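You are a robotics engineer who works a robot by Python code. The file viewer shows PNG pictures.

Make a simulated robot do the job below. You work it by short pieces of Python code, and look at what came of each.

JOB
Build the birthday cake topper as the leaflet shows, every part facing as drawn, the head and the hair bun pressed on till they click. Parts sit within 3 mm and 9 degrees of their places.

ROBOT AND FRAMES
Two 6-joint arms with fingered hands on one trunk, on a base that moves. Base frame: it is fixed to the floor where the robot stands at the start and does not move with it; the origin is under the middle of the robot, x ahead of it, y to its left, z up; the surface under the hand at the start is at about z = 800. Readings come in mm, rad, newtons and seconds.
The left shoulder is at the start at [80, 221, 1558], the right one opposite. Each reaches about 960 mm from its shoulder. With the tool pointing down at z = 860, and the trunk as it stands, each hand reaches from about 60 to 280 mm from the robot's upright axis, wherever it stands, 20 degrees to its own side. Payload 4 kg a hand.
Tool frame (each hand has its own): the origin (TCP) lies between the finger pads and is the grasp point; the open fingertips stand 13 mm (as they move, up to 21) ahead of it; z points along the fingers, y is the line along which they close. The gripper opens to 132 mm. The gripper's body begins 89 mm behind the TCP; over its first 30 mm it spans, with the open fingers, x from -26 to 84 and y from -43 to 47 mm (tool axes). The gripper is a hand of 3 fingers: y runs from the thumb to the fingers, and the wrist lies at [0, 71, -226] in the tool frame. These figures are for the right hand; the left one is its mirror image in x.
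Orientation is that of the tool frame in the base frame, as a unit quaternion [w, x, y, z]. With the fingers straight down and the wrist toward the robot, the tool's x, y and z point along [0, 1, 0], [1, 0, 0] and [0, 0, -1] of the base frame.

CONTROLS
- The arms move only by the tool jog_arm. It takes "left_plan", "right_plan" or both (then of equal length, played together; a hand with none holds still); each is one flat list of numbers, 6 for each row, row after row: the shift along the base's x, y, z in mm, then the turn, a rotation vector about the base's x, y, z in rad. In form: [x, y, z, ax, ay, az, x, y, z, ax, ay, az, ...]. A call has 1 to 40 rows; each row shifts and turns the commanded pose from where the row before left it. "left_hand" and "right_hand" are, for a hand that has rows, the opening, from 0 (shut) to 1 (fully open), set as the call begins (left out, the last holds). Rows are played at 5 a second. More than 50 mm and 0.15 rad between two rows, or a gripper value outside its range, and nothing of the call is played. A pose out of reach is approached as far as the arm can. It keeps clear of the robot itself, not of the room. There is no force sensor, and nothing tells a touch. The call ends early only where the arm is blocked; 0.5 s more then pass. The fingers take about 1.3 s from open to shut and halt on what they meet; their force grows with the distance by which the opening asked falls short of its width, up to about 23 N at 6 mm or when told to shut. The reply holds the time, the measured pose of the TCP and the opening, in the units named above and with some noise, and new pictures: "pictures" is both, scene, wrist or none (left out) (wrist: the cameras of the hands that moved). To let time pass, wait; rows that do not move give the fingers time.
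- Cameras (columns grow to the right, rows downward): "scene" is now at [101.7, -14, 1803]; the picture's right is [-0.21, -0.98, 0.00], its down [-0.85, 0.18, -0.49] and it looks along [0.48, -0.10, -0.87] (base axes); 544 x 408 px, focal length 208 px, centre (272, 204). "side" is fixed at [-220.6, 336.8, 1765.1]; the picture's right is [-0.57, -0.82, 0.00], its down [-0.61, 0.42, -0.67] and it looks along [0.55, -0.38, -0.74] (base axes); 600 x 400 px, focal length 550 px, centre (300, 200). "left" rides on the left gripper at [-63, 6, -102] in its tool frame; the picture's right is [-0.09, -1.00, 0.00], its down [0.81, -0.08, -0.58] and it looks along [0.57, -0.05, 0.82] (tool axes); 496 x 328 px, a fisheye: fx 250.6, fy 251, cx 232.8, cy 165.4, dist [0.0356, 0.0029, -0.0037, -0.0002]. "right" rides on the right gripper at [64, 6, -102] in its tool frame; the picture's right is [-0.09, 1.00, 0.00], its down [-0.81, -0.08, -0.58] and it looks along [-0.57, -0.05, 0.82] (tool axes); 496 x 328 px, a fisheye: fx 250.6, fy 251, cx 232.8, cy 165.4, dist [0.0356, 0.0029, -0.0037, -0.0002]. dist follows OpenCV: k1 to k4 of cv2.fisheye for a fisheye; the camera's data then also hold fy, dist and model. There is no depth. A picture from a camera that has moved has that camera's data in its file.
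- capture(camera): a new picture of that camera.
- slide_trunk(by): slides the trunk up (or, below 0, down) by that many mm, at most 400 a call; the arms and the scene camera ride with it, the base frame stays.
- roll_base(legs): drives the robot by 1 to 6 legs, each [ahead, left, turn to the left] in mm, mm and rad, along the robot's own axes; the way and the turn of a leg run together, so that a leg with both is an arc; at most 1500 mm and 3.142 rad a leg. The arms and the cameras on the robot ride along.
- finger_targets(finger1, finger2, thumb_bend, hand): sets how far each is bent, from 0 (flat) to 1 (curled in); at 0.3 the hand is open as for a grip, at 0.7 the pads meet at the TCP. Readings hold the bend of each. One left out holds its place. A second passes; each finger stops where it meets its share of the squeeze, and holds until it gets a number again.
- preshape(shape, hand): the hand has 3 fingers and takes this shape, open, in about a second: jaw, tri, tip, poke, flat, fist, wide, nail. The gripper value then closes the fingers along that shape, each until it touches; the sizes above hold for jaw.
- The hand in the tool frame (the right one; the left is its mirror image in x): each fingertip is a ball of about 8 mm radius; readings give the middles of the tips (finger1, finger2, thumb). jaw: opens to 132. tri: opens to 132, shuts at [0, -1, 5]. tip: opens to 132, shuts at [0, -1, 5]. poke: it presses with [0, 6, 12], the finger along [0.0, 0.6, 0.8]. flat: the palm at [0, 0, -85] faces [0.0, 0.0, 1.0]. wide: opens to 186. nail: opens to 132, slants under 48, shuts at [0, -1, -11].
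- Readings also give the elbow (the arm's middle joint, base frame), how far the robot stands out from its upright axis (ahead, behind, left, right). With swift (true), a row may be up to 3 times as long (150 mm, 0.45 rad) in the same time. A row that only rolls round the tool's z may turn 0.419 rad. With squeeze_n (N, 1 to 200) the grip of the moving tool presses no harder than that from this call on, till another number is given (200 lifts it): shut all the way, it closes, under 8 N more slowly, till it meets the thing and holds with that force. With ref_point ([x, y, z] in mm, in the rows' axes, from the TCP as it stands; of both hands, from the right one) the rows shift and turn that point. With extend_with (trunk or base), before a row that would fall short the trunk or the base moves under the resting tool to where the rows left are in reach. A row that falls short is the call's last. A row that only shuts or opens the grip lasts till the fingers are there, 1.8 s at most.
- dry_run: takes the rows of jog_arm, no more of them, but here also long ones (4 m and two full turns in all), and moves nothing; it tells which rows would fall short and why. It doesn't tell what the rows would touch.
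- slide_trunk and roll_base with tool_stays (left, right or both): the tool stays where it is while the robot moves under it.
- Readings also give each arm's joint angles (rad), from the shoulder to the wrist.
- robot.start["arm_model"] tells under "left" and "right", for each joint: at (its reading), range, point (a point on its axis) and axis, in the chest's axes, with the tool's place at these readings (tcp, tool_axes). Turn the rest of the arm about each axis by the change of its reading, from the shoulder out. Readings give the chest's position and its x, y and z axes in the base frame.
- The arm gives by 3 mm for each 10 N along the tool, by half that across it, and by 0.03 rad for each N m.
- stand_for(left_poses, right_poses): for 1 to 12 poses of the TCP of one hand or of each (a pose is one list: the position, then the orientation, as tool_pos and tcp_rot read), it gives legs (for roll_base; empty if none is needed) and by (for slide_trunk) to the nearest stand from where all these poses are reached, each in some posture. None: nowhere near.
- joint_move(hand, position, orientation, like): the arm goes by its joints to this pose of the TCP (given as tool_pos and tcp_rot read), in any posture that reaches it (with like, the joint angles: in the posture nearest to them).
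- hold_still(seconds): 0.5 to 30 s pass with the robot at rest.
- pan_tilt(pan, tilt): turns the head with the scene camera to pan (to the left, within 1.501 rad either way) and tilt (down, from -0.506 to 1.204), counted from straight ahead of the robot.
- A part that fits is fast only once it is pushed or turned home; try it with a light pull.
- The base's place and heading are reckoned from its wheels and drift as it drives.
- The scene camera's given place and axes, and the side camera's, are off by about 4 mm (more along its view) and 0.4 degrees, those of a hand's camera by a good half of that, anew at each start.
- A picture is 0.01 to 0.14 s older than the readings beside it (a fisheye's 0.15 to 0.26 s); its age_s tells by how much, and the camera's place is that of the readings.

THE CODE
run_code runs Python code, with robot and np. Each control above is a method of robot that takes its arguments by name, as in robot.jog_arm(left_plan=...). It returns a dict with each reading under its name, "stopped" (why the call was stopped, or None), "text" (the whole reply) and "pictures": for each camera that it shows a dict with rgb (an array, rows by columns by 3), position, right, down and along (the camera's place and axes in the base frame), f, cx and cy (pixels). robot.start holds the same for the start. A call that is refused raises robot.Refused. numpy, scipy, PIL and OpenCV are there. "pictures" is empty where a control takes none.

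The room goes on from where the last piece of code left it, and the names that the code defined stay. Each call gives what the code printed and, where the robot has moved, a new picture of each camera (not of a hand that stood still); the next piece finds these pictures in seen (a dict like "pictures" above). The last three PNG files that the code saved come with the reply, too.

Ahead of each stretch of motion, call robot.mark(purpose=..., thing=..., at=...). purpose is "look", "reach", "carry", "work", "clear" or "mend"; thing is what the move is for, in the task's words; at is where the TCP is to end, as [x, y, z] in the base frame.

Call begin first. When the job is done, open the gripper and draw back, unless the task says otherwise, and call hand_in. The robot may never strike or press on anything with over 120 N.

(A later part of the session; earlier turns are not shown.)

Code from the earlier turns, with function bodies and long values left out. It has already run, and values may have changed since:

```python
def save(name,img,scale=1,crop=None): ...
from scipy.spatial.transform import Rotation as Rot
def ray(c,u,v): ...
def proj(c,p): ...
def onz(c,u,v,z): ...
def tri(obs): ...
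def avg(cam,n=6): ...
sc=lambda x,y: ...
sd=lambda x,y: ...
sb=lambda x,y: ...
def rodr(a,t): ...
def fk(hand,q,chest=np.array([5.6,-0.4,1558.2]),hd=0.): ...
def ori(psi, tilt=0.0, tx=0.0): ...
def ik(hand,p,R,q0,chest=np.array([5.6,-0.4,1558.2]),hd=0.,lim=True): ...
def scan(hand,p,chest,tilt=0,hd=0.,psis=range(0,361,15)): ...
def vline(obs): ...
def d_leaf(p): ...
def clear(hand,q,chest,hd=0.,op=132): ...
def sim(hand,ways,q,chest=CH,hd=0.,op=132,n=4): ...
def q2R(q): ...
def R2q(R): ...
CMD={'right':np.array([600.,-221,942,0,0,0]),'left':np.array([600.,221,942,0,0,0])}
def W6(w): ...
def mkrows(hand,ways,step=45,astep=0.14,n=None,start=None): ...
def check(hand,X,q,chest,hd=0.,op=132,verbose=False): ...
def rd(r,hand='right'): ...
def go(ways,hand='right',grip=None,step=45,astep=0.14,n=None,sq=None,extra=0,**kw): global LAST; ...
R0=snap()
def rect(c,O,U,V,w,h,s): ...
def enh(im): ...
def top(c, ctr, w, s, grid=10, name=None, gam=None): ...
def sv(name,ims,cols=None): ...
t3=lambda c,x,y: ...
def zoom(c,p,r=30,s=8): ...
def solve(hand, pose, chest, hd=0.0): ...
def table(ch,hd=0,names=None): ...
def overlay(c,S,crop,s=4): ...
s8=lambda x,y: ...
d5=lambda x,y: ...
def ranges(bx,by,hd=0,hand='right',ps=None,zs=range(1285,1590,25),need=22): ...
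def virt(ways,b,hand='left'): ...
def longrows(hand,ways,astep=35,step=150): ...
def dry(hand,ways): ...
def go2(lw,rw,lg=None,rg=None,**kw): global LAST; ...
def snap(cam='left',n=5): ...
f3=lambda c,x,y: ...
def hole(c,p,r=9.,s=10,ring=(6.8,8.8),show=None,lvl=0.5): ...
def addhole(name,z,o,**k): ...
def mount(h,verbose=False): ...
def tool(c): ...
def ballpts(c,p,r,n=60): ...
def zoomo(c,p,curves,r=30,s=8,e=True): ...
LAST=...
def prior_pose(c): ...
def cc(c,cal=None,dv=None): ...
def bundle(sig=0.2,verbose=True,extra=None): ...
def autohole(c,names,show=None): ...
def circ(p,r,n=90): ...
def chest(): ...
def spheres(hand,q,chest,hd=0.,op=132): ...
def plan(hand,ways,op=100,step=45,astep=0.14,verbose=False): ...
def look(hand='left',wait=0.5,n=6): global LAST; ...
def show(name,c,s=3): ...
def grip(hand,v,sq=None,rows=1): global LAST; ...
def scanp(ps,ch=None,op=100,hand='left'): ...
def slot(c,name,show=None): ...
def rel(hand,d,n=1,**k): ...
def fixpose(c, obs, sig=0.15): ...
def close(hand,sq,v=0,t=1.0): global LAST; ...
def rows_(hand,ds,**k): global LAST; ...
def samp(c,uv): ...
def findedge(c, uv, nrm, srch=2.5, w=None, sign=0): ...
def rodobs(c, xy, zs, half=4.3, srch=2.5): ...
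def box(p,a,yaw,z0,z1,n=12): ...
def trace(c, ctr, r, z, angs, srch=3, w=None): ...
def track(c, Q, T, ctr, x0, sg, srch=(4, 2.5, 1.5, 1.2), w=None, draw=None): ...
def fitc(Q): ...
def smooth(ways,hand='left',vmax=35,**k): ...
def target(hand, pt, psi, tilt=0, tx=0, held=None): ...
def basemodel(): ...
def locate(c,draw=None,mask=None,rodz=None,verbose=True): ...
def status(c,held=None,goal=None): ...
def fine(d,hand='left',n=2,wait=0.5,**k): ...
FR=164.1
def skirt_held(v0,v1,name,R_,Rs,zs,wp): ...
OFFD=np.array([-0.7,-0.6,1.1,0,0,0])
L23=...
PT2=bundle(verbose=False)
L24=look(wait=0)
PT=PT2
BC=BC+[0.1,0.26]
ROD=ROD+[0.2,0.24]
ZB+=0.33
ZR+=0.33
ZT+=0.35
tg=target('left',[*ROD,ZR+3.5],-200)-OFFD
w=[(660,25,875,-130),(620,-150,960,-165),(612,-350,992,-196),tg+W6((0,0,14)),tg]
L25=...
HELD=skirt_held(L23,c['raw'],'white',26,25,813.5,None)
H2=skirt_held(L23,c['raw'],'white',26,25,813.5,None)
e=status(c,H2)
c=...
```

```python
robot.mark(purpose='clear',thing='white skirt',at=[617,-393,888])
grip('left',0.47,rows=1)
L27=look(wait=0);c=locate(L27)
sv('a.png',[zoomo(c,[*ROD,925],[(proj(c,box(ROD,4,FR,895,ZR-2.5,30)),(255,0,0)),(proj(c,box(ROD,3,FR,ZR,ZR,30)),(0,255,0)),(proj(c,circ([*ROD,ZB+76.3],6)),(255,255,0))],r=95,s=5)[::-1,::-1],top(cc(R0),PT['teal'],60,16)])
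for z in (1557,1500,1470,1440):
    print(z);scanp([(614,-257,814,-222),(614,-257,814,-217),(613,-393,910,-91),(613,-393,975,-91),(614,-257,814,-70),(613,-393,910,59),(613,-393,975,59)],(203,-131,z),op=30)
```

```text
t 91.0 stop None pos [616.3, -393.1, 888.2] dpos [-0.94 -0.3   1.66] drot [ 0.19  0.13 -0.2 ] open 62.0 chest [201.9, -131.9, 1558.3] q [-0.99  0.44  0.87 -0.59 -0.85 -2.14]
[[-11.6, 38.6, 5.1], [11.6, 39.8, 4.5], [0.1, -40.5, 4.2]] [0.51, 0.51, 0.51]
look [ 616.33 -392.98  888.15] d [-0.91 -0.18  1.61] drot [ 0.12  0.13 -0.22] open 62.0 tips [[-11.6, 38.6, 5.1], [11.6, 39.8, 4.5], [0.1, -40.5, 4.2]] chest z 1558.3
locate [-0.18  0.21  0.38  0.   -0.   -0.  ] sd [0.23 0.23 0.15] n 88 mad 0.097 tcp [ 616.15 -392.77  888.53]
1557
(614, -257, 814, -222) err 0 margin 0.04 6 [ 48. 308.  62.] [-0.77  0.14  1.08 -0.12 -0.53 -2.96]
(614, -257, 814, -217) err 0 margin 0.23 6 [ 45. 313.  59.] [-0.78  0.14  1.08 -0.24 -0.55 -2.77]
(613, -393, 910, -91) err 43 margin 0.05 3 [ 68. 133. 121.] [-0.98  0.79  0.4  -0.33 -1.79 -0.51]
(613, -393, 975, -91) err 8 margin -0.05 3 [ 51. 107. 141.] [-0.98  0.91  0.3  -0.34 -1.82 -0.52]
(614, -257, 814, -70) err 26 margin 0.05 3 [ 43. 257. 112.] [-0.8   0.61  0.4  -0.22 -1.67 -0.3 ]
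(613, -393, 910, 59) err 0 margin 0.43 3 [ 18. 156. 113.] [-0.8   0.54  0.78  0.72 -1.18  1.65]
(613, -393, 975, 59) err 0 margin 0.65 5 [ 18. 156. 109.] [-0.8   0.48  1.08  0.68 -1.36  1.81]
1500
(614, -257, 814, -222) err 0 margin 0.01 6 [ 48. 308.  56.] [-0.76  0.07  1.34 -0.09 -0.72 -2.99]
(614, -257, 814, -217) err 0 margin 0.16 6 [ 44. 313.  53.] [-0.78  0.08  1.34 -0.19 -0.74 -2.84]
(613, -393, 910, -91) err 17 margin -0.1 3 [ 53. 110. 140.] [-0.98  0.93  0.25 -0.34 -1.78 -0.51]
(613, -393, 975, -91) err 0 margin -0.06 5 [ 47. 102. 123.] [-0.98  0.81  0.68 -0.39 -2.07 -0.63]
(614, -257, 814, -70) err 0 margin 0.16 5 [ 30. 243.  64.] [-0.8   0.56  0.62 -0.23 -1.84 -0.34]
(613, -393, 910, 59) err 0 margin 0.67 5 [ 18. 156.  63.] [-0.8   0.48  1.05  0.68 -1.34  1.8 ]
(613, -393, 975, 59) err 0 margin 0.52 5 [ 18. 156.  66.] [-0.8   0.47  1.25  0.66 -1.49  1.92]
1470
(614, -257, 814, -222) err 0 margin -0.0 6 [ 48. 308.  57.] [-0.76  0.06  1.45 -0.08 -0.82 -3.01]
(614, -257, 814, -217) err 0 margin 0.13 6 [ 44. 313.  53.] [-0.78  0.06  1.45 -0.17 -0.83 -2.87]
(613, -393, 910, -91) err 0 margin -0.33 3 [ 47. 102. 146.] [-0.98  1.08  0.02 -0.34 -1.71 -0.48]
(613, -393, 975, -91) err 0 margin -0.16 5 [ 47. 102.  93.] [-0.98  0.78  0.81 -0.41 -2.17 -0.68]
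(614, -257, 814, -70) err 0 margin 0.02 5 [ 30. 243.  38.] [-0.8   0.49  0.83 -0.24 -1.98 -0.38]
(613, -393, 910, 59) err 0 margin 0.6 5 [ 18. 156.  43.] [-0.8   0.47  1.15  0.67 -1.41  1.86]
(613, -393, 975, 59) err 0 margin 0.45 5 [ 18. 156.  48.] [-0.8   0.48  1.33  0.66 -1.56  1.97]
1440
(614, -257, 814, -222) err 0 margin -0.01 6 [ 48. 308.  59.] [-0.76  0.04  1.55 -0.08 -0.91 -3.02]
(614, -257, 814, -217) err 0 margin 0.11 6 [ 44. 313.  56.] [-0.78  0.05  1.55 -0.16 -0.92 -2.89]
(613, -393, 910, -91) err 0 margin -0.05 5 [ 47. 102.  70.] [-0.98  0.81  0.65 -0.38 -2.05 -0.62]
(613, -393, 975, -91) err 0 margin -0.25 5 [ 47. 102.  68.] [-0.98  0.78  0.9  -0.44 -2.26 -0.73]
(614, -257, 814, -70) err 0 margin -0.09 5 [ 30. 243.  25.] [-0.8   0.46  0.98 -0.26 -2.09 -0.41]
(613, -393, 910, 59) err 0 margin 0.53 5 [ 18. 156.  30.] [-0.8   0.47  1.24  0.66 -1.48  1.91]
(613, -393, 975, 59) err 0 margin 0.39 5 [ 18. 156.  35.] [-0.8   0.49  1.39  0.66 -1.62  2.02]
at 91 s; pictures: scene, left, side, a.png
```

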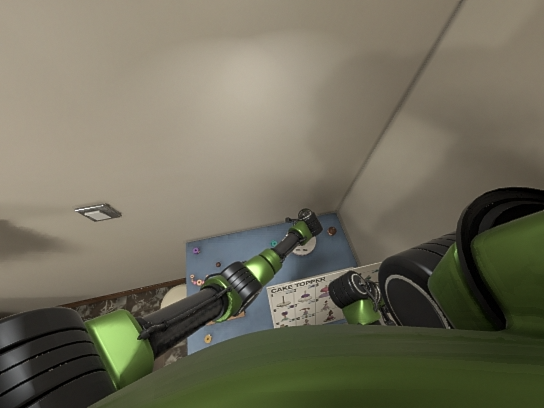

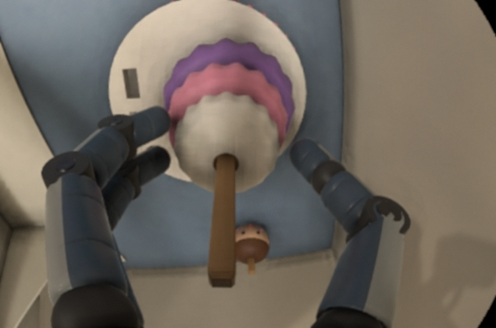

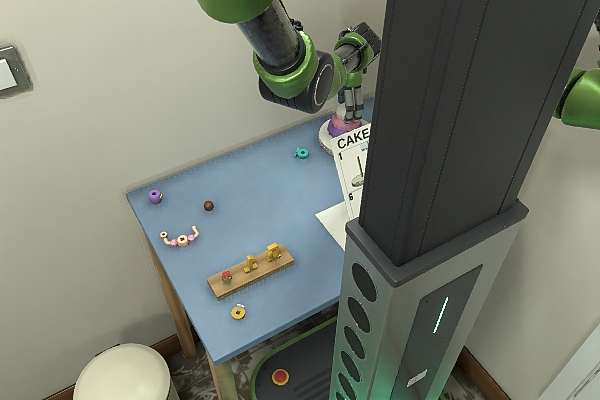

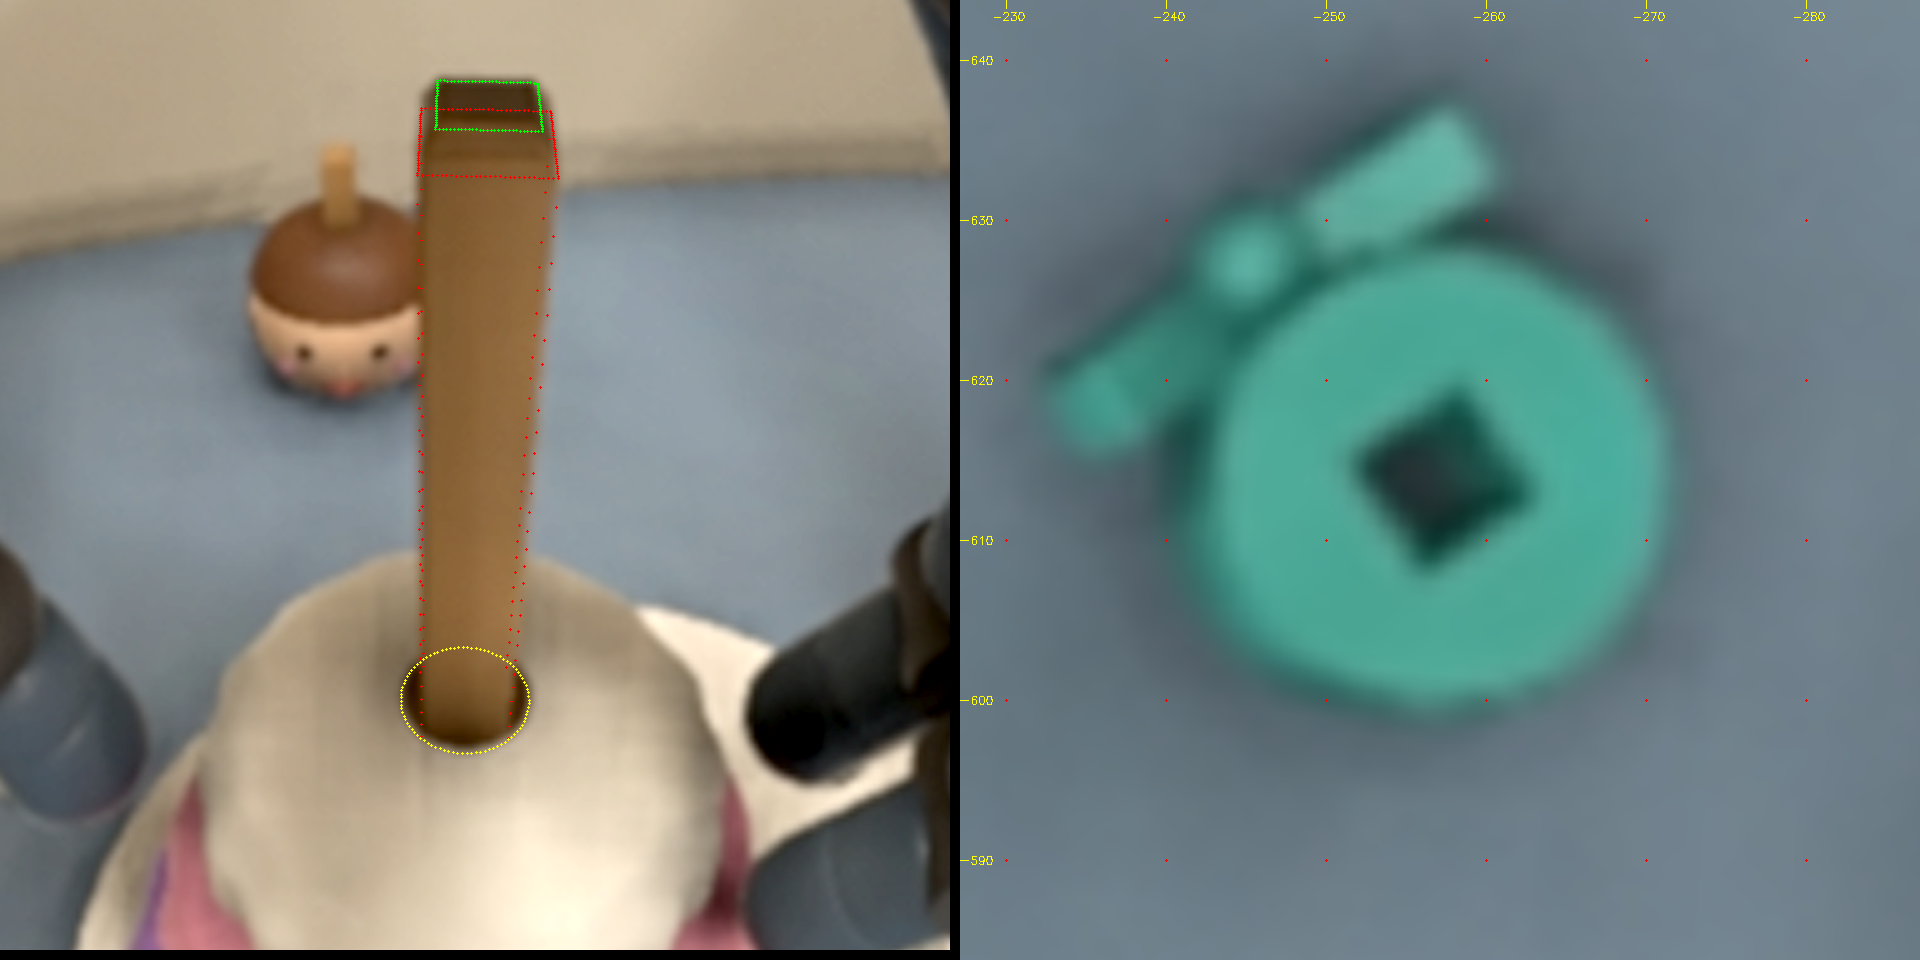

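```python
def trunk(by):
    global LAST
    z0=LAST['chest position'][2];LAST=robot.slide_trunk(by=by)
    for h in CMD: CMD[h]=CMD[h]+W6((0,0,by))
    print('trunk',z0,'->',LAST['chest position'][2]);rd(LAST,'left');rd(LAST,'right')
    if LAST['stopped']: print(LAST['text'])
w=[(622,-345,900,-196),(612,-275,900,-135),(614.6,-256.5,882,-69.5)]
if plan('left',w,op=42):
    robot.mark(purpose='reach',thing='sash with the bow',at=[614,-257,813])
    go(w,'left',step=40,grip=0.33)
    trunk(-55)
    L28=look();show('a.png',L28)
    c=locate(L28);print(hole(c,PT['teal']),c['tcp'])
```

```text
19 rows; clear [ 22. 183.  62.] err 0.2 q [-0.8   0.54  0.7  -0.23 -1.89 -0.35] | every row is in reach
t 95.5 stop None pos [613.8, -255.9, 882.9] dpos [-0.8  0.6  0.9] drot [-0.21 -0.15 -0.46] open 43.4 chest [202.2, -131.8, 1558.3] q [-0.8   0.5   0.77 -0.23 -1.93 -0.35]
trunk 1558.3 -> 1504.8
t 96.8 stop None pos [613.0, -256.2, 828.6] dpos [-1.6  0.3  1.6] drot [-0.23 -0.04 -0.46] open 43.4 chest [203.7, -132.6, 1504.8] q [-0.8   0.5   0.76 -0.23 -1.92 -0.35]
t 96.8 stop None pos [220.4, -473.9, 1007.0] dpos [-2.44 -3.21  2.  ] drot [ 0.15 -0.11 -0.19] open 65.7 chest [203.7, -132.6, 1504.8] q [-0.13 -1.    2.45 -0.92 -1.81 -1.81]
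look [ 613.64 -256.49  828.17] d [-0.96  0.01  1.17] drot [-0.22 -0.04 -0.44] open 43.4 tips [[-12.3, 30.5, 5.0], [11.7, 30.2, 4.9], [-0.6, -31.1, 4.4]] chest z 1504.8
locate [ 0.43  0.8   0.48 -0.   -0.02  0.01] sd [0.39 0.18 0.52] n 26 mad 0.059 tcp [ 614.11 -255.69  828.67]
(array([230.37, 134.03]), array([ 614.15, -256.98,  809.2 ]), np.float64(68.92999999999999), np.float64(34.97564499468914)) [ 614.11 -255.69  828.67]
at 97 s; pictures: scene, right, left, side, a.png
```

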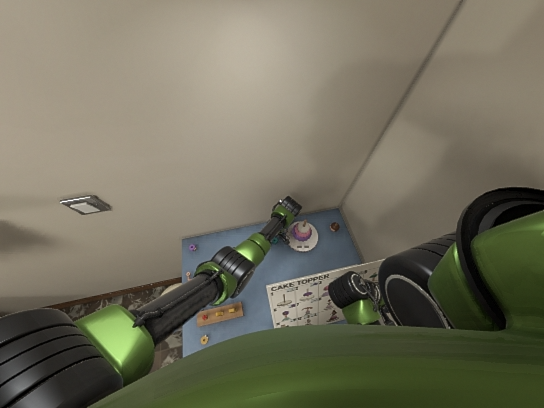

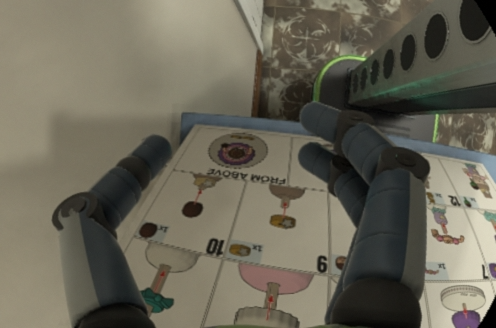

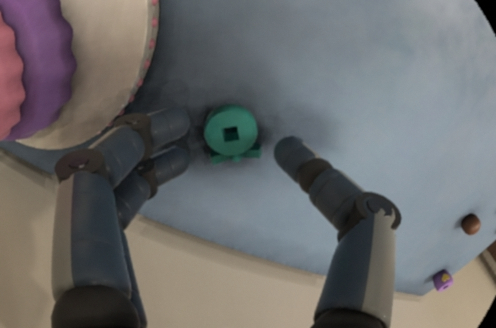

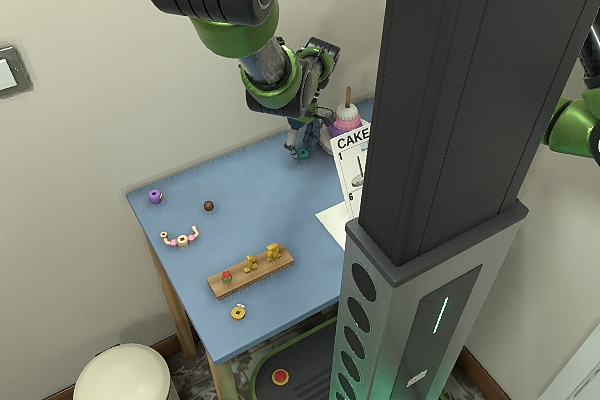

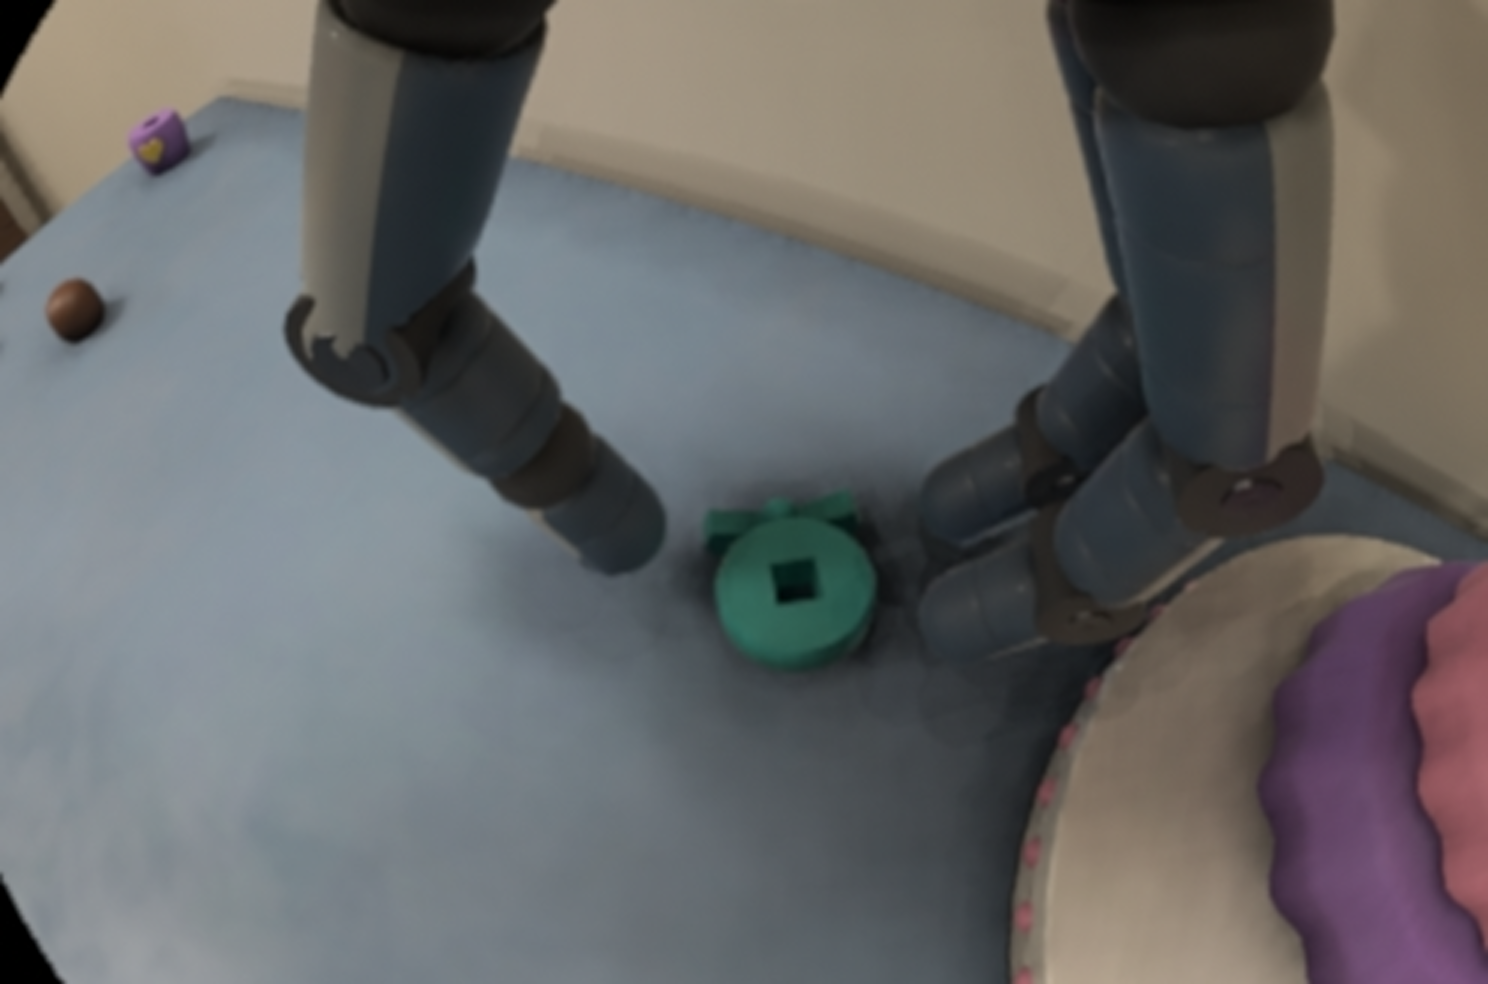

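```python
rel('left',(0.1,-1.0,-15.2),n=3)
L29=look(wait=0.5);c=locate(L29);print(hole(c,PT['teal']))
close('left',10)
L30=look(wait=0);c=locate(L30);print(hole(c,PT['teal']))
sv('a.png',[zoom(cc(v),PT['teal'],75,5)[::-1,::-1] for v in (L29,L30)])
```

```text
t 98.3 stop None pos [611.9, -257.6, 815.2] dpos [-2.8 -0.1  3.4] drot [-0.23 -0.04 -0.46] open 43.5 chest [203.4, -132.6, 1504.0] q [-0.8   0.54  0.65 -0.23 -1.85 -0.33]
look [ 612.54 -257.73  814.42] d [-2.16 -0.23  2.62] drot [-0.2  -0.04 -0.45] open 43.8 tips [[-12.3, 30.5, 5.0], [11.5, 29.1, 5.0], [-0.6, -31.1, 4.4]] chest z 1504.0
locate [ 0.62  1.17  0.16  0.   -0.01  0.01] sd [0.4  0.16 0.43] n 23 mad 0.096 tcp [ 613.17 -256.54  814.59]
(array([231.04, 149.36]), array([ 614.19, -256.83,  809.2 ]), np.float64(70.49), np.float64(34.69777116301538))
t 99.6 stop None pos [612.1, -257.1, 814.5] dpos [-2.6  0.4  2.7] drot [-0.02  0.11 -0.58] open 26.8 chest [203.1, -132.3, 1504.0] q [-0.81  0.54  0.65 -0.23 -1.85 -0.34]
[[-12.3, 21.2, 5.3], [11.7, 20.8, 4.4], [-0.8, -23.0, 3.8]] [0.62, 0.62, 0.61]
   100.6 21.9 [[-12.6, 17.0, 5.2], [12.1, 18.7, 4.9], [-0.2, -19.4, 4.3]] [613.6, -257.5, 813.8]
   101.1 21.9 [[-12.6, 17.0, 5.2], [12.1, 18.7, 4.9], [-0.2, -19.4, 4.3]] [613.6, -257.5, 813.8]
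look [ 613.18 -257.73  813.73] d [-1.52 -0.23  1.93] drot [-0.11 -0.01 -0.51] open 21.9 tips [[-12.6, 17.0, 5.2], [12.1, 18.7, 4.9], [-0.2, -19.4, 4.3]] chest z 1504.0
locate [-0.27  1.08  0.76 -0.   -0.02 -0.  ] sd [0.37 0.16 0.5 ] n 32 mad 0.131 tcp [ 612.95 -256.65  814.51]
(array([230.87, 149.88]), array([ 614.24, -256.9 ,  809.2 ]), np.float64(69.35), np.float64(34.77662536252578))
at 101 s; pictures: scene, left, side, a.png
```

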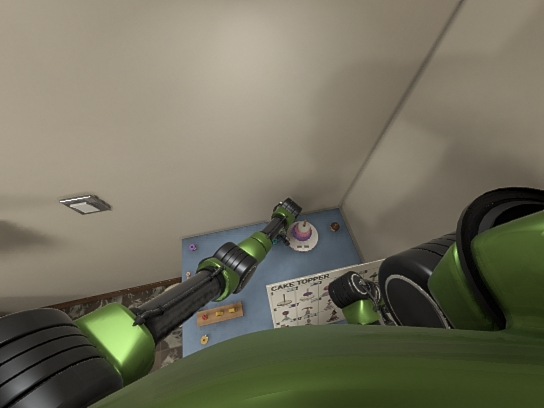

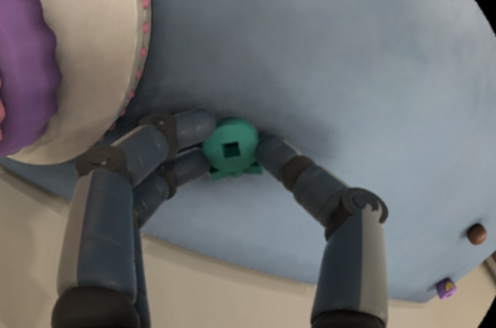

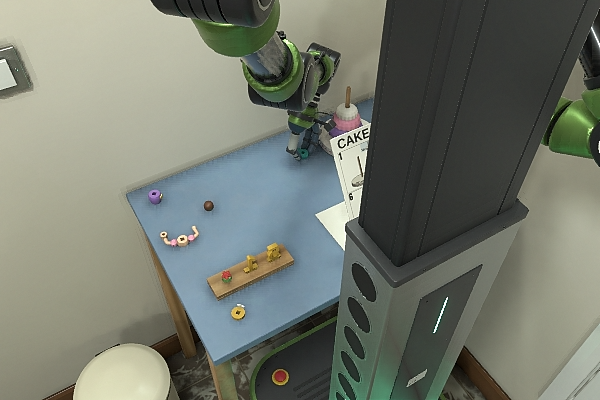

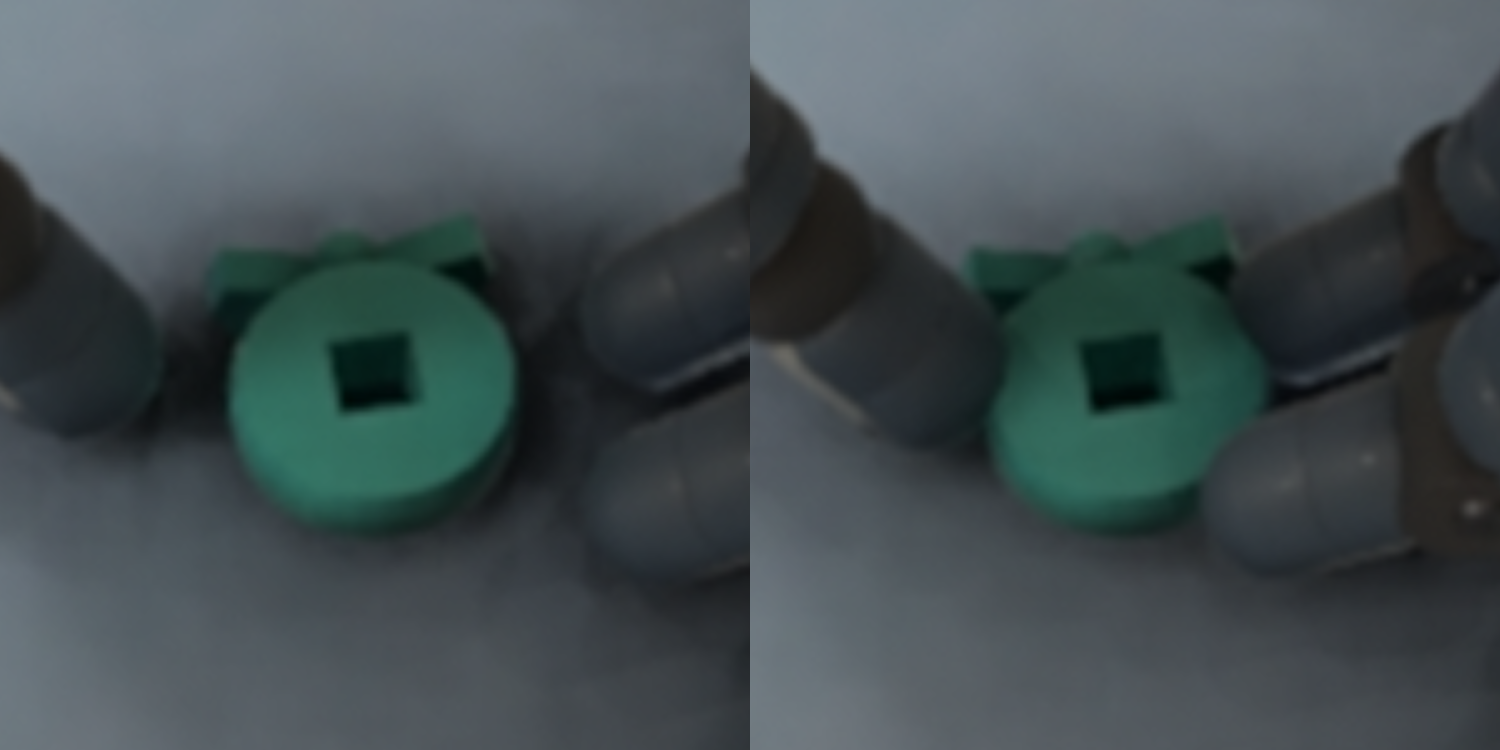

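```python
robot.mark(purpose='carry',thing='sash with the bow',at=[613,-393,910])
rows_('left',[(0,0,2),(0,0,4),(0,0,6)])
L31=look(wait=0)
def sqmodel(p,a,yaw,n=7):
    Rz=rodr([0,0,1],np.radians(yaw));Q=[];T=[]
    for k in range(4):
        Rk=Rz@rodr([0,0,1],k*np.pi/2)
        for t in np.linspace(-.62,.62,n): Q.append(p+Rk@[a,t*a,0]);T.append(Rk@[0,1,0])
    return np.array(Q),np.array(T)
def arc(p,r,angs):
    a=np.radians(angs);e=np.stack([np.cos(a),np.sin(a),0*a],1);return np.array(p)+r*e,np.cross([0,0,1],e)
def refit(c,Q,T,srch=1.5,w=None):
    # move each model point onto the edge seen, keeping its height
    uv=proj(c,Q);tg=proj(c,Q+.3*T)-uv;tg/=np.linalg.norm(tg,axis=1)[:,None];n=np.stack([-tg[:,1],tg[:,0]],1)
    o,g=findedge(c,uv,n,srch,w);k=g>1.5
    return np.array([onz(c,*x,q[2]) for x,q in zip(uv+o[:,None]*n,Q)])[k],T[k]
def cat(*ms): return np.vstack([m[0] for m in ms]),np.vstack([m[1] for m in ms])
class Held:
    # edge model taken from a picture of the part on the table; ctr = the point that is to meet the goal
    def __init__(s,v0,Q,T,ctr,yaw,w=None,r=60):
        s.c0=cc(v0);s.Q,s.T,s.ctr,s.yaw,s.w,s.r=Q,T,np.array(ctr,float),yaw,w,r;s.x=np.zeros(6)
        s.x0=track(s.c0,Q,T,s.ctr,np.zeros(6),[2,2,2,3,3,5],srch=(1.5,1.2),w=w)
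    def see(s,v,name='a.png',sg=[2,2,1,2,2,5],srch=(3.5,2.5,1.5,1.2)):
        v=v.get('raw',v);c1=dict(s.c0);c1['rgb']=v['rgb'];c1['raw']=v;dr=[s.r]
        s.x=track(c1,s.Q,s.T,s.ctr,s.x,sg,srch=srch,w=s.w,draw=dr);x=s.x-s.x0;R0_=s.c0['Rt']
        s.p=R0_.T@(s.ctr+x[:3]-s.c0['tcp']);s.R=R0_.T@Rot.from_rotvec(np.radians(x[3:])).as_matrix()@rodr([0,0,1],np.radians(s.yaw))
        s.im=dr[1]
        if name: sv(name,[dr[1]])
        print('in hand',s.p)
    def world(s,c,goal=None,gyaw=None):
        p=c['tcp']+c['Rt']@s.p;R=c['Rt']@s.R;g=np.r_[ROD,ZR] if goal is None else np.array(goal);yaw=np.degrees(np.arctan2(R[1,0],R[0,0]))
        dy=(yaw-(FR if gyaw is None else gyaw)+180)%360-180
        print('WORLD',p,'minus goal',p-g,'yaw err',round(dy,2),'axis lean deg',np.degrees(R[:2,2]));return p-g,dy
c=cc(L29);h=hole(c,PT['teal']);pc=h[1];ya=h[3]
c28=cc(L28);h28=hole(c28,PT['teal']);print(h28[3],ya)
Q,T=trace(c,pc,14,pc[2],np.arange(0,360,6.),2.5,np.array([-1,1.5,0]));print(fitc(Q))
m=cat(sqmodel(pc,4.2,ya),arc(pc,14,np.r_[np.arange(-160-38,-160+38,5.),np.arange(-75,-64,5.)]),arc(np.r_[pc[:2],ZT],14,np.arange(-160-30,-160+20,5.)))
Q,T=refit(c,*m,2.)
HT=Held(L29,Q,T,np.r_[pc[:2],ZT],ya,r=45);HT.see(L30,None);i1=HT.im;HT.see(L31,None);sv('a.png',[i1,HT.im]);HT.world(cc(L31))
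```

```text
t 102.3 stop None pos [612.1, -256.6, 825.5] dpos [-2.6  0.9  1.7] drot [-0.02  0.11 -0.58] open 15.2 chest [203.6, -132.6, 1503.9] q [-0.8   0.51  0.74 -0.23 -1.91 -0.35]
look [ 612.58 -256.43  825.53] d [-2.12  1.07  1.73] drot [-0.    0.04 -0.5 ] open 15.2 tips [[-11.7, 10.3, 3.7], [11.0, 11.1, 2.9], [0.0, -11.5, 1.4]] chest z 1503.9
34.97564499468914 34.69777116301538
(array([ 613.91, -257.04,   14.21]), np.float64(0.13900128841742898))
track [ 0.   -0.01  0.   -0.03 -0.03 -0.01] sd [0.27 0.23 0.44 1.15 0.72 1.42] n 48 / 48 mad px 0.002
track [ 0.61  0.   -0.15 -0.66 -1.04 -0.11] sd [0.41 0.3  0.56 1.57 1.22 1.66] n 44 / 48 mad px 0.142
in hand [ 1.43  0.76 15.6 ]
track [ 1.49  0.79 -0.79 -3.61 -0.62 -6.8 ] sd [0.55 0.49 0.88 2.37 1.49 3.02] n 32 / 48 mad px 0.318
in hand [ 2.53  0.33 16.23]
WORLD [ 615.06 -255.87  809.29] minus goal [   2.06  136.76 -146.54] yaw err -136.28 axis lean deg [-0.28  3.41]
at 103 s; pictures: scene, left, side, a.png
```

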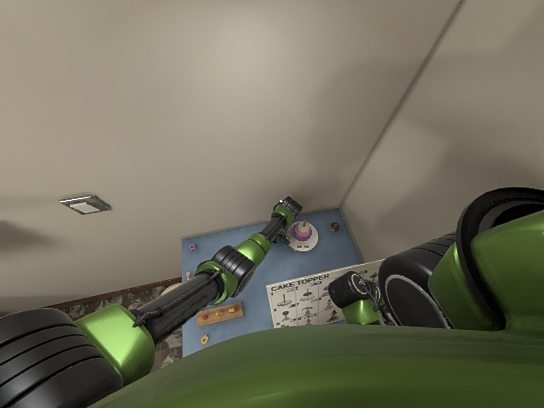

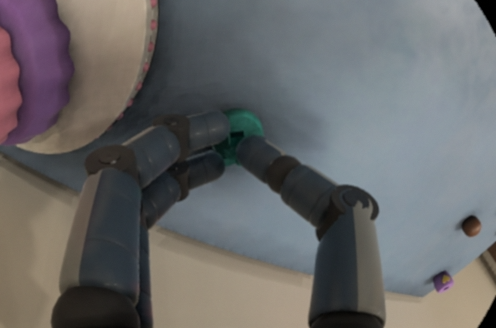

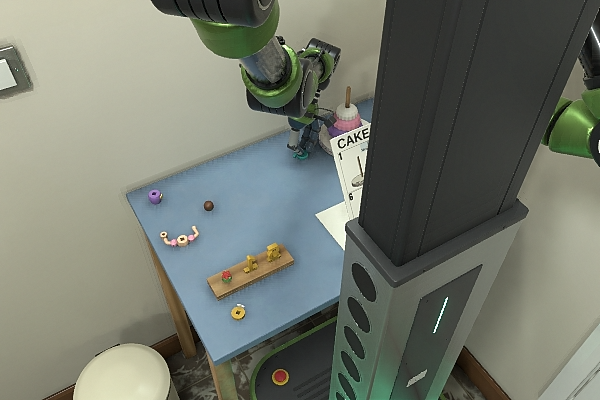

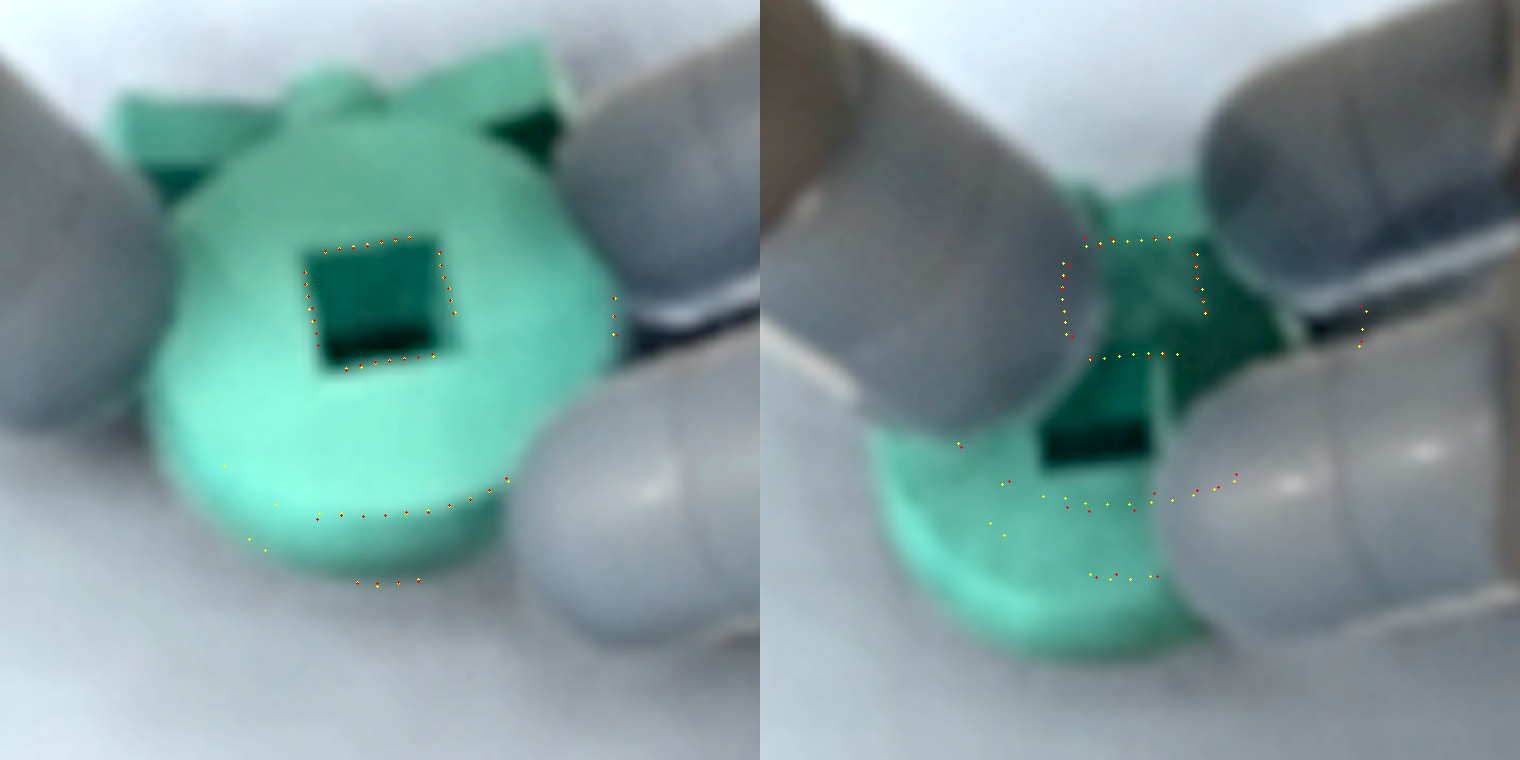

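```python
robot.mark(purpose='mend',thing='sash with the bow',at=[614,-256,812])
rel('left',(0,0,-3),n=1,grip=0.33,extra=1)
L32=look(wait=0.5);c=locate(L32);h=hole(c,PT['teal']+[0,1.5,0]);print(h,c['tcp'])
sv('a.png',[zoom(cc(v),PT['teal'],75,5)[::-1,::-1] for v in (L28,L32)])
```

```text
t 103.4 stop None pos [612.9, -257.3, 822.6] dpos [-1.8  0.2  1.8] drot [-0.02  0.11 -0.58] open 41.7 chest [203.6, -132.6, 1504.0] q [-0.81  0.52  0.71 -0.23 -1.89 -0.34]
look [ 613.02 -257.54  822.59] d [-1.68 -0.04  1.79] drot [-0.03  0.11 -0.5 ] open 42.3 tips [[-12.4, 29.8, 6.3], [11.4, 29.5, 6.3], [-0.3, -31.2, 4.3]] chest z 1504.0
locate [ 0.4   0.67  0.45 -0.   -0.02  0.01] sd [0.36 0.17 0.47] n 28 mad 0.155 tcp [ 613.45 -256.87  823.05]
(array([237.45, 141.48]), array([ 613.18, -253.97,  809.2 ]), np.float64(71.88), np.float64(34.903846770149414)) [ 613.45 -256.87  823.05]
at 104 s; pictures: scene, left, side, a.png
```

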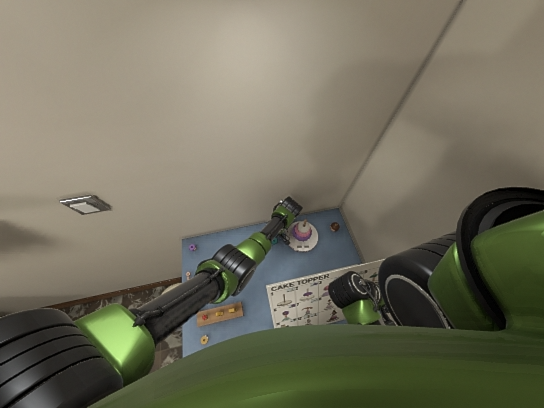

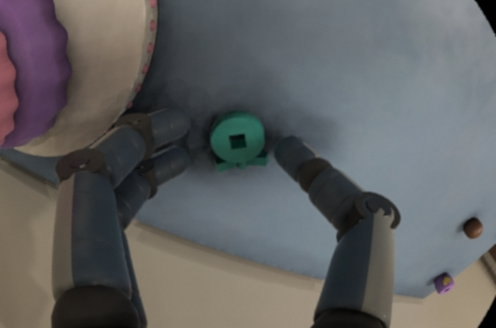

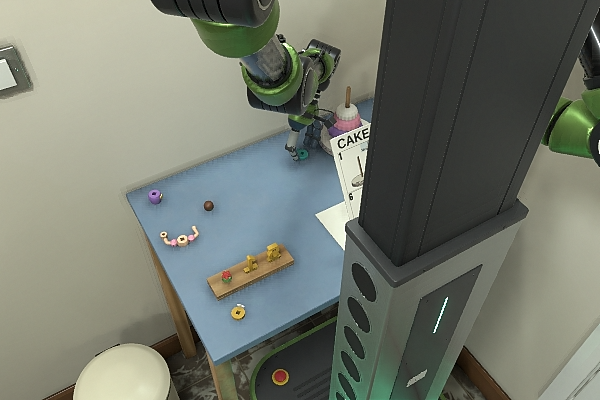

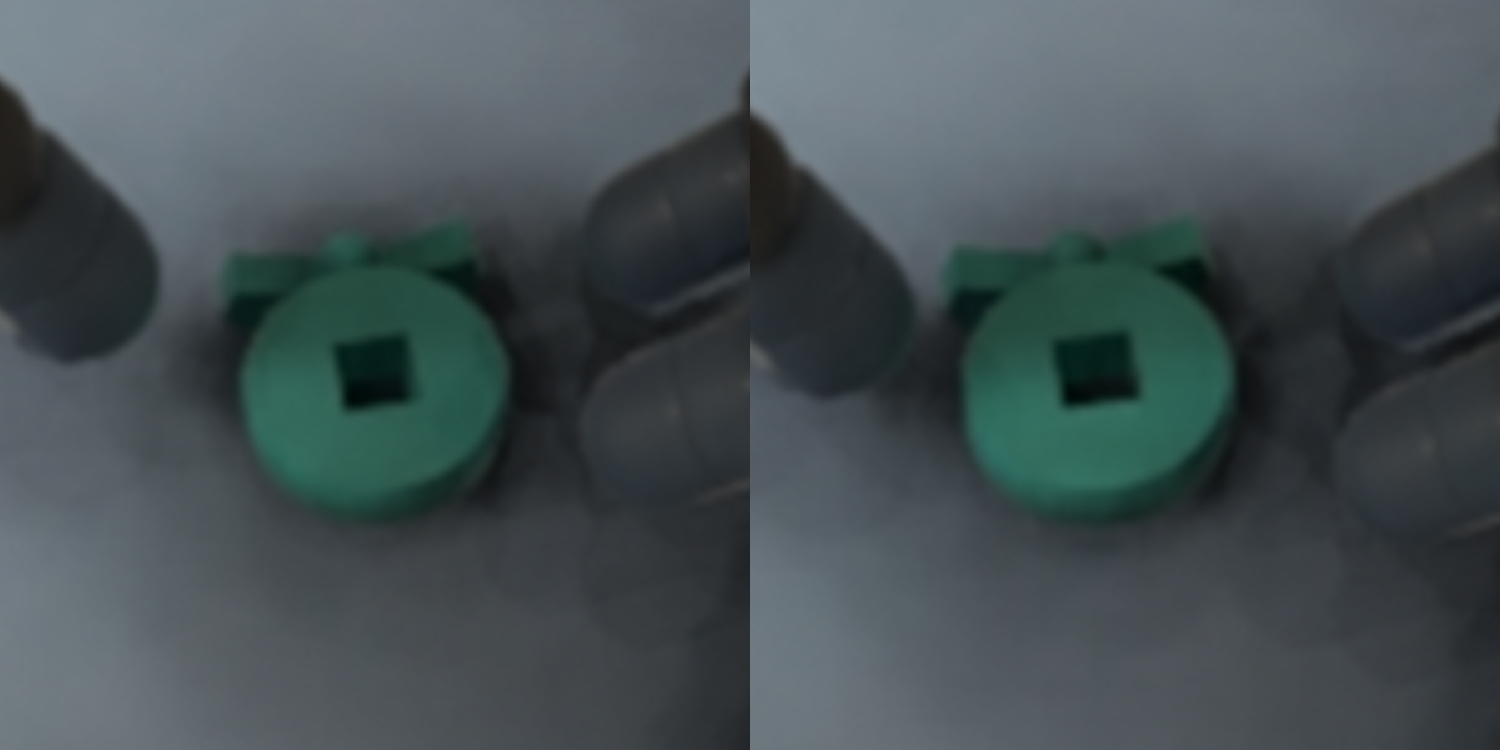

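```python
PTEAL=h[1].copy()
rel('left',(0.0,2.8,809.7-CMD['left'][2]),n=3)
L33=look(wait=0.5);c=locate(L33);print(hole(c,PTEAL))
close('left',14)
L34=look(wait=0);c=locate(L34);print(hole(c,PTEAL))
sv('a.png',[zoom(cc(v),PTEAL,75,5)[::-1,::-1] for v in (L33,L34)])
```

```text
t 105.0 stop None pos [612.2, -256.4, 814.8] dpos [-2.5 -1.7  5.1] drot [-0.11 -0.02 -0.58] open 43.3 chest [202.8, -131.7, 1504.4] q [-0.8   0.54  0.65 -0.23 -1.85 -0.34]
look [ 612.78 -256.22  814.58] d [-1.92 -1.52  4.88] drot [-0.11 -0.02 -0.51] open 43.4 tips [[-12.5, 29.2, 5.1], [11.8, 29.6, 4.8], [-0.3, -31.2, 4.3]] chest z 1504.3
locate [ 0.86  0.98  0.06  0.01 -0.01  0.01] sd [0.41 0.17 0.43] n 23 mad 0.123 tcp [ 613.65 -255.21  814.65]
(array([234.87, 147.92]), array([ 613.09, -254.08,  809.2 ]), np.float64(69.27000000000001), np.float64(34.60147567811929))
t 106.3 stop None pos [613.6, -253.9, 814.6] dpos [-1.1  0.8  4.9] drot [ 0.34  0.06 -0.35] open 31.4 chest [203.3, -131.2, 1504.3] q [-0.8   0.55  0.64 -0.23 -1.85 -0.34]
[[-12.6, 21.0, 4.9], [11.5, 22.1, 4.7], [-0.1, -26.5, 4.4]] [0.62, 0.61, 0.6]
   107.3 23.8 [[-12.0, 14.8, 4.6], [11.9, 14.7, 3.2], [0.0, -23.0, 2.4]] [613.5, -254.3, 812.8]
   107.8 24.1 [[-12.0, 14.8, 4.6], [11.9, 14.7, 3.2], [0.0, -23.0, 2.4]] [613.5, -254.3, 812.8]
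look [ 614.54 -254.33  813.08] d [-0.16  0.37  3.38] drot [ 0.07  0.08 -0.45] open 24.1 tips [[-12.0, 14.8, 4.6], [11.9, 14.7, 3.2], [0.0, -23.0, 2.4]] chest z 1505.2
locate [-0.42  0.47  0.65 -0.01 -0.02 -0.  ] sd [0.38 0.17 0.5 ] n 32 mad 0.14 tcp [ 614.17 -253.88  813.75]
(array([236.52, 150.09]), array([ 613.9 , -251.67,  809.2 ]), np.float64(69.42), np.float64(29.396988481653178))
at 108 s; pictures: scene, left, side, a.png
```

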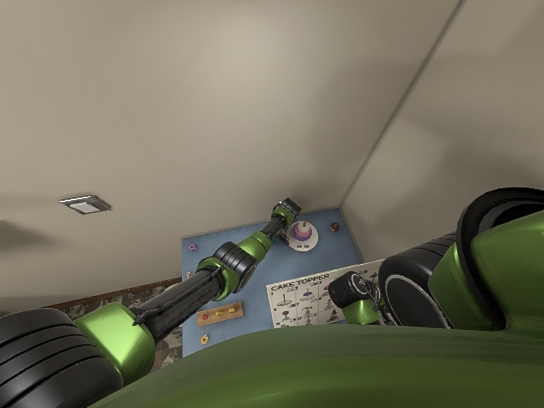

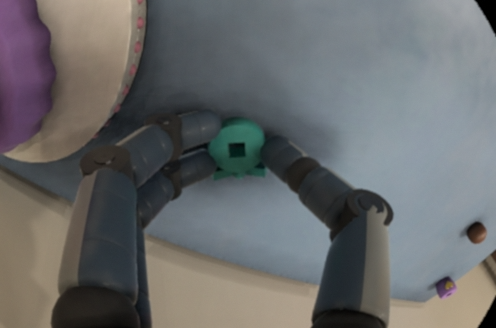

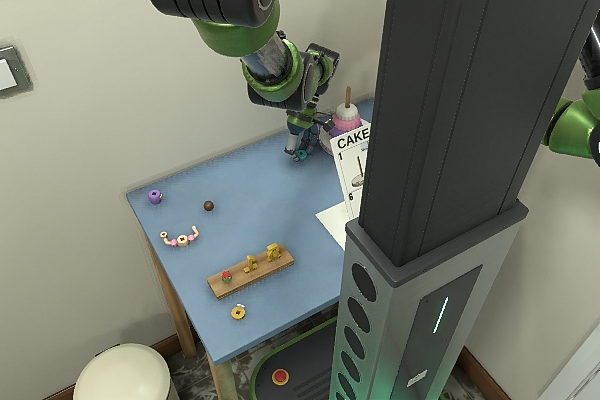

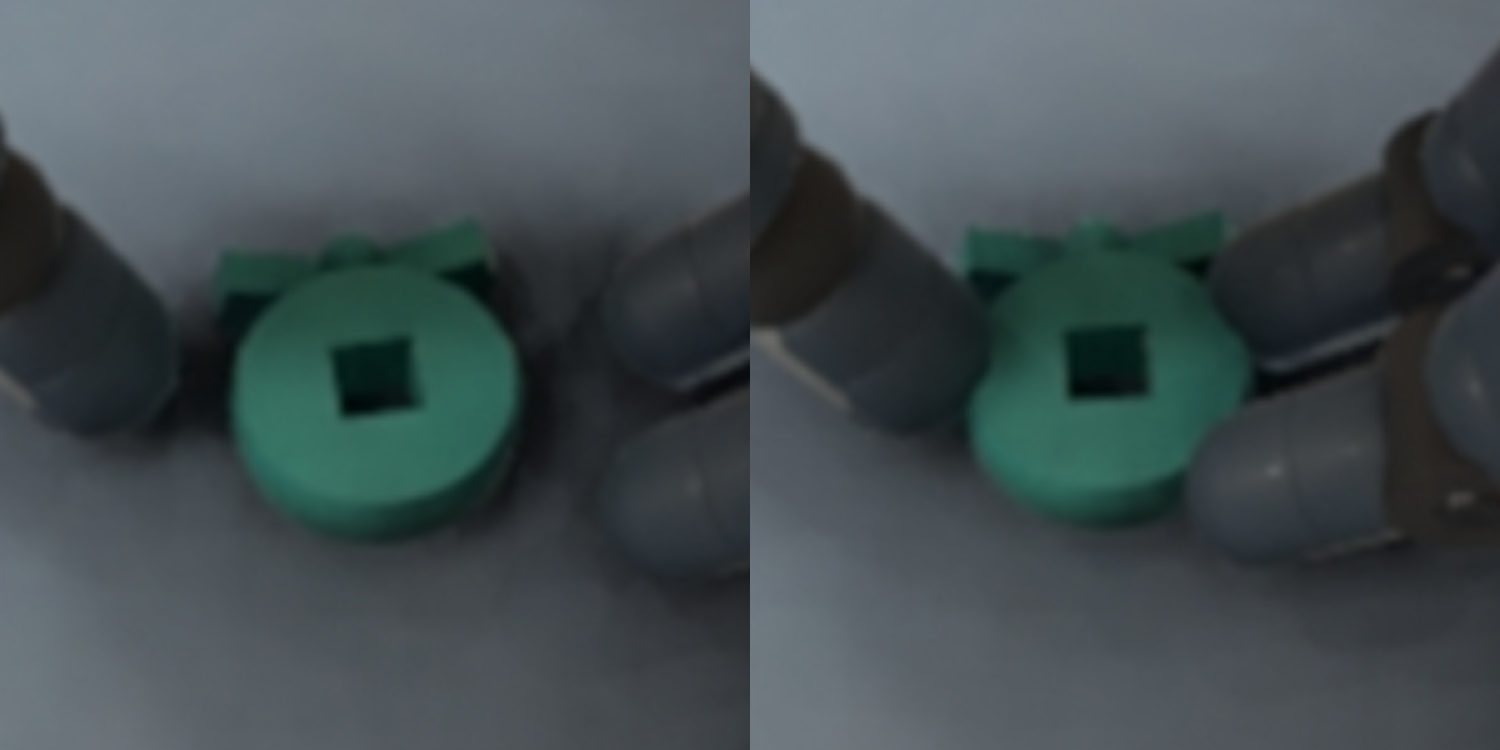

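```python
robot.mark(purpose='carry',thing='sash with the bow',at=[613,-393,910])
rows_('left',[(0,0,1.5),(0,0,1.5),(0,0,2),(0,0,2)])
L35=look(wait=0.5);c=locate(L35);print(hole(c,PTEAL+[0,2,2]))
sv('a.png',[zoom(cc(v),cc(v)['tcp']-[0,0,5],75,5)[::-1,::-1] for v in (L34,L35)])
```

```text
t 109.2 stop None pos [614.0, -254.2, 819.0] dpos [-0.7  0.5  2.3] drot [-0.02  0.11 -0.46] open 19.3 chest [203.2, -132.4, 1505.1] q [-0.8   0.52  0.7  -0.23 -1.88 -0.35]
look [ 614.09 -254.38  818.8 ] d [-0.61  0.32  2.1 ] drot [-0.05  0.07 -0.43] open 19.2 tips [[-11.6, 10.8, 3.9], [12.3, 13.8, 4.0], [-0.1, -17.0, 2.3]] chest z 1505.2
locate [ 0.14  0.9   0.45  0.   -0.02  0.  ] sd [0.34 0.17 0.45] n 36 mad 0.12 tcp [ 614.26 -253.47  819.27]
(array([242.02, 147.52]), array([ 613.29, -248.4 ,  811.2 ]), np.float64(111.13), np.float64(23.90421470940838))
at 110 s; pictures: scene, left, side, a.png
```

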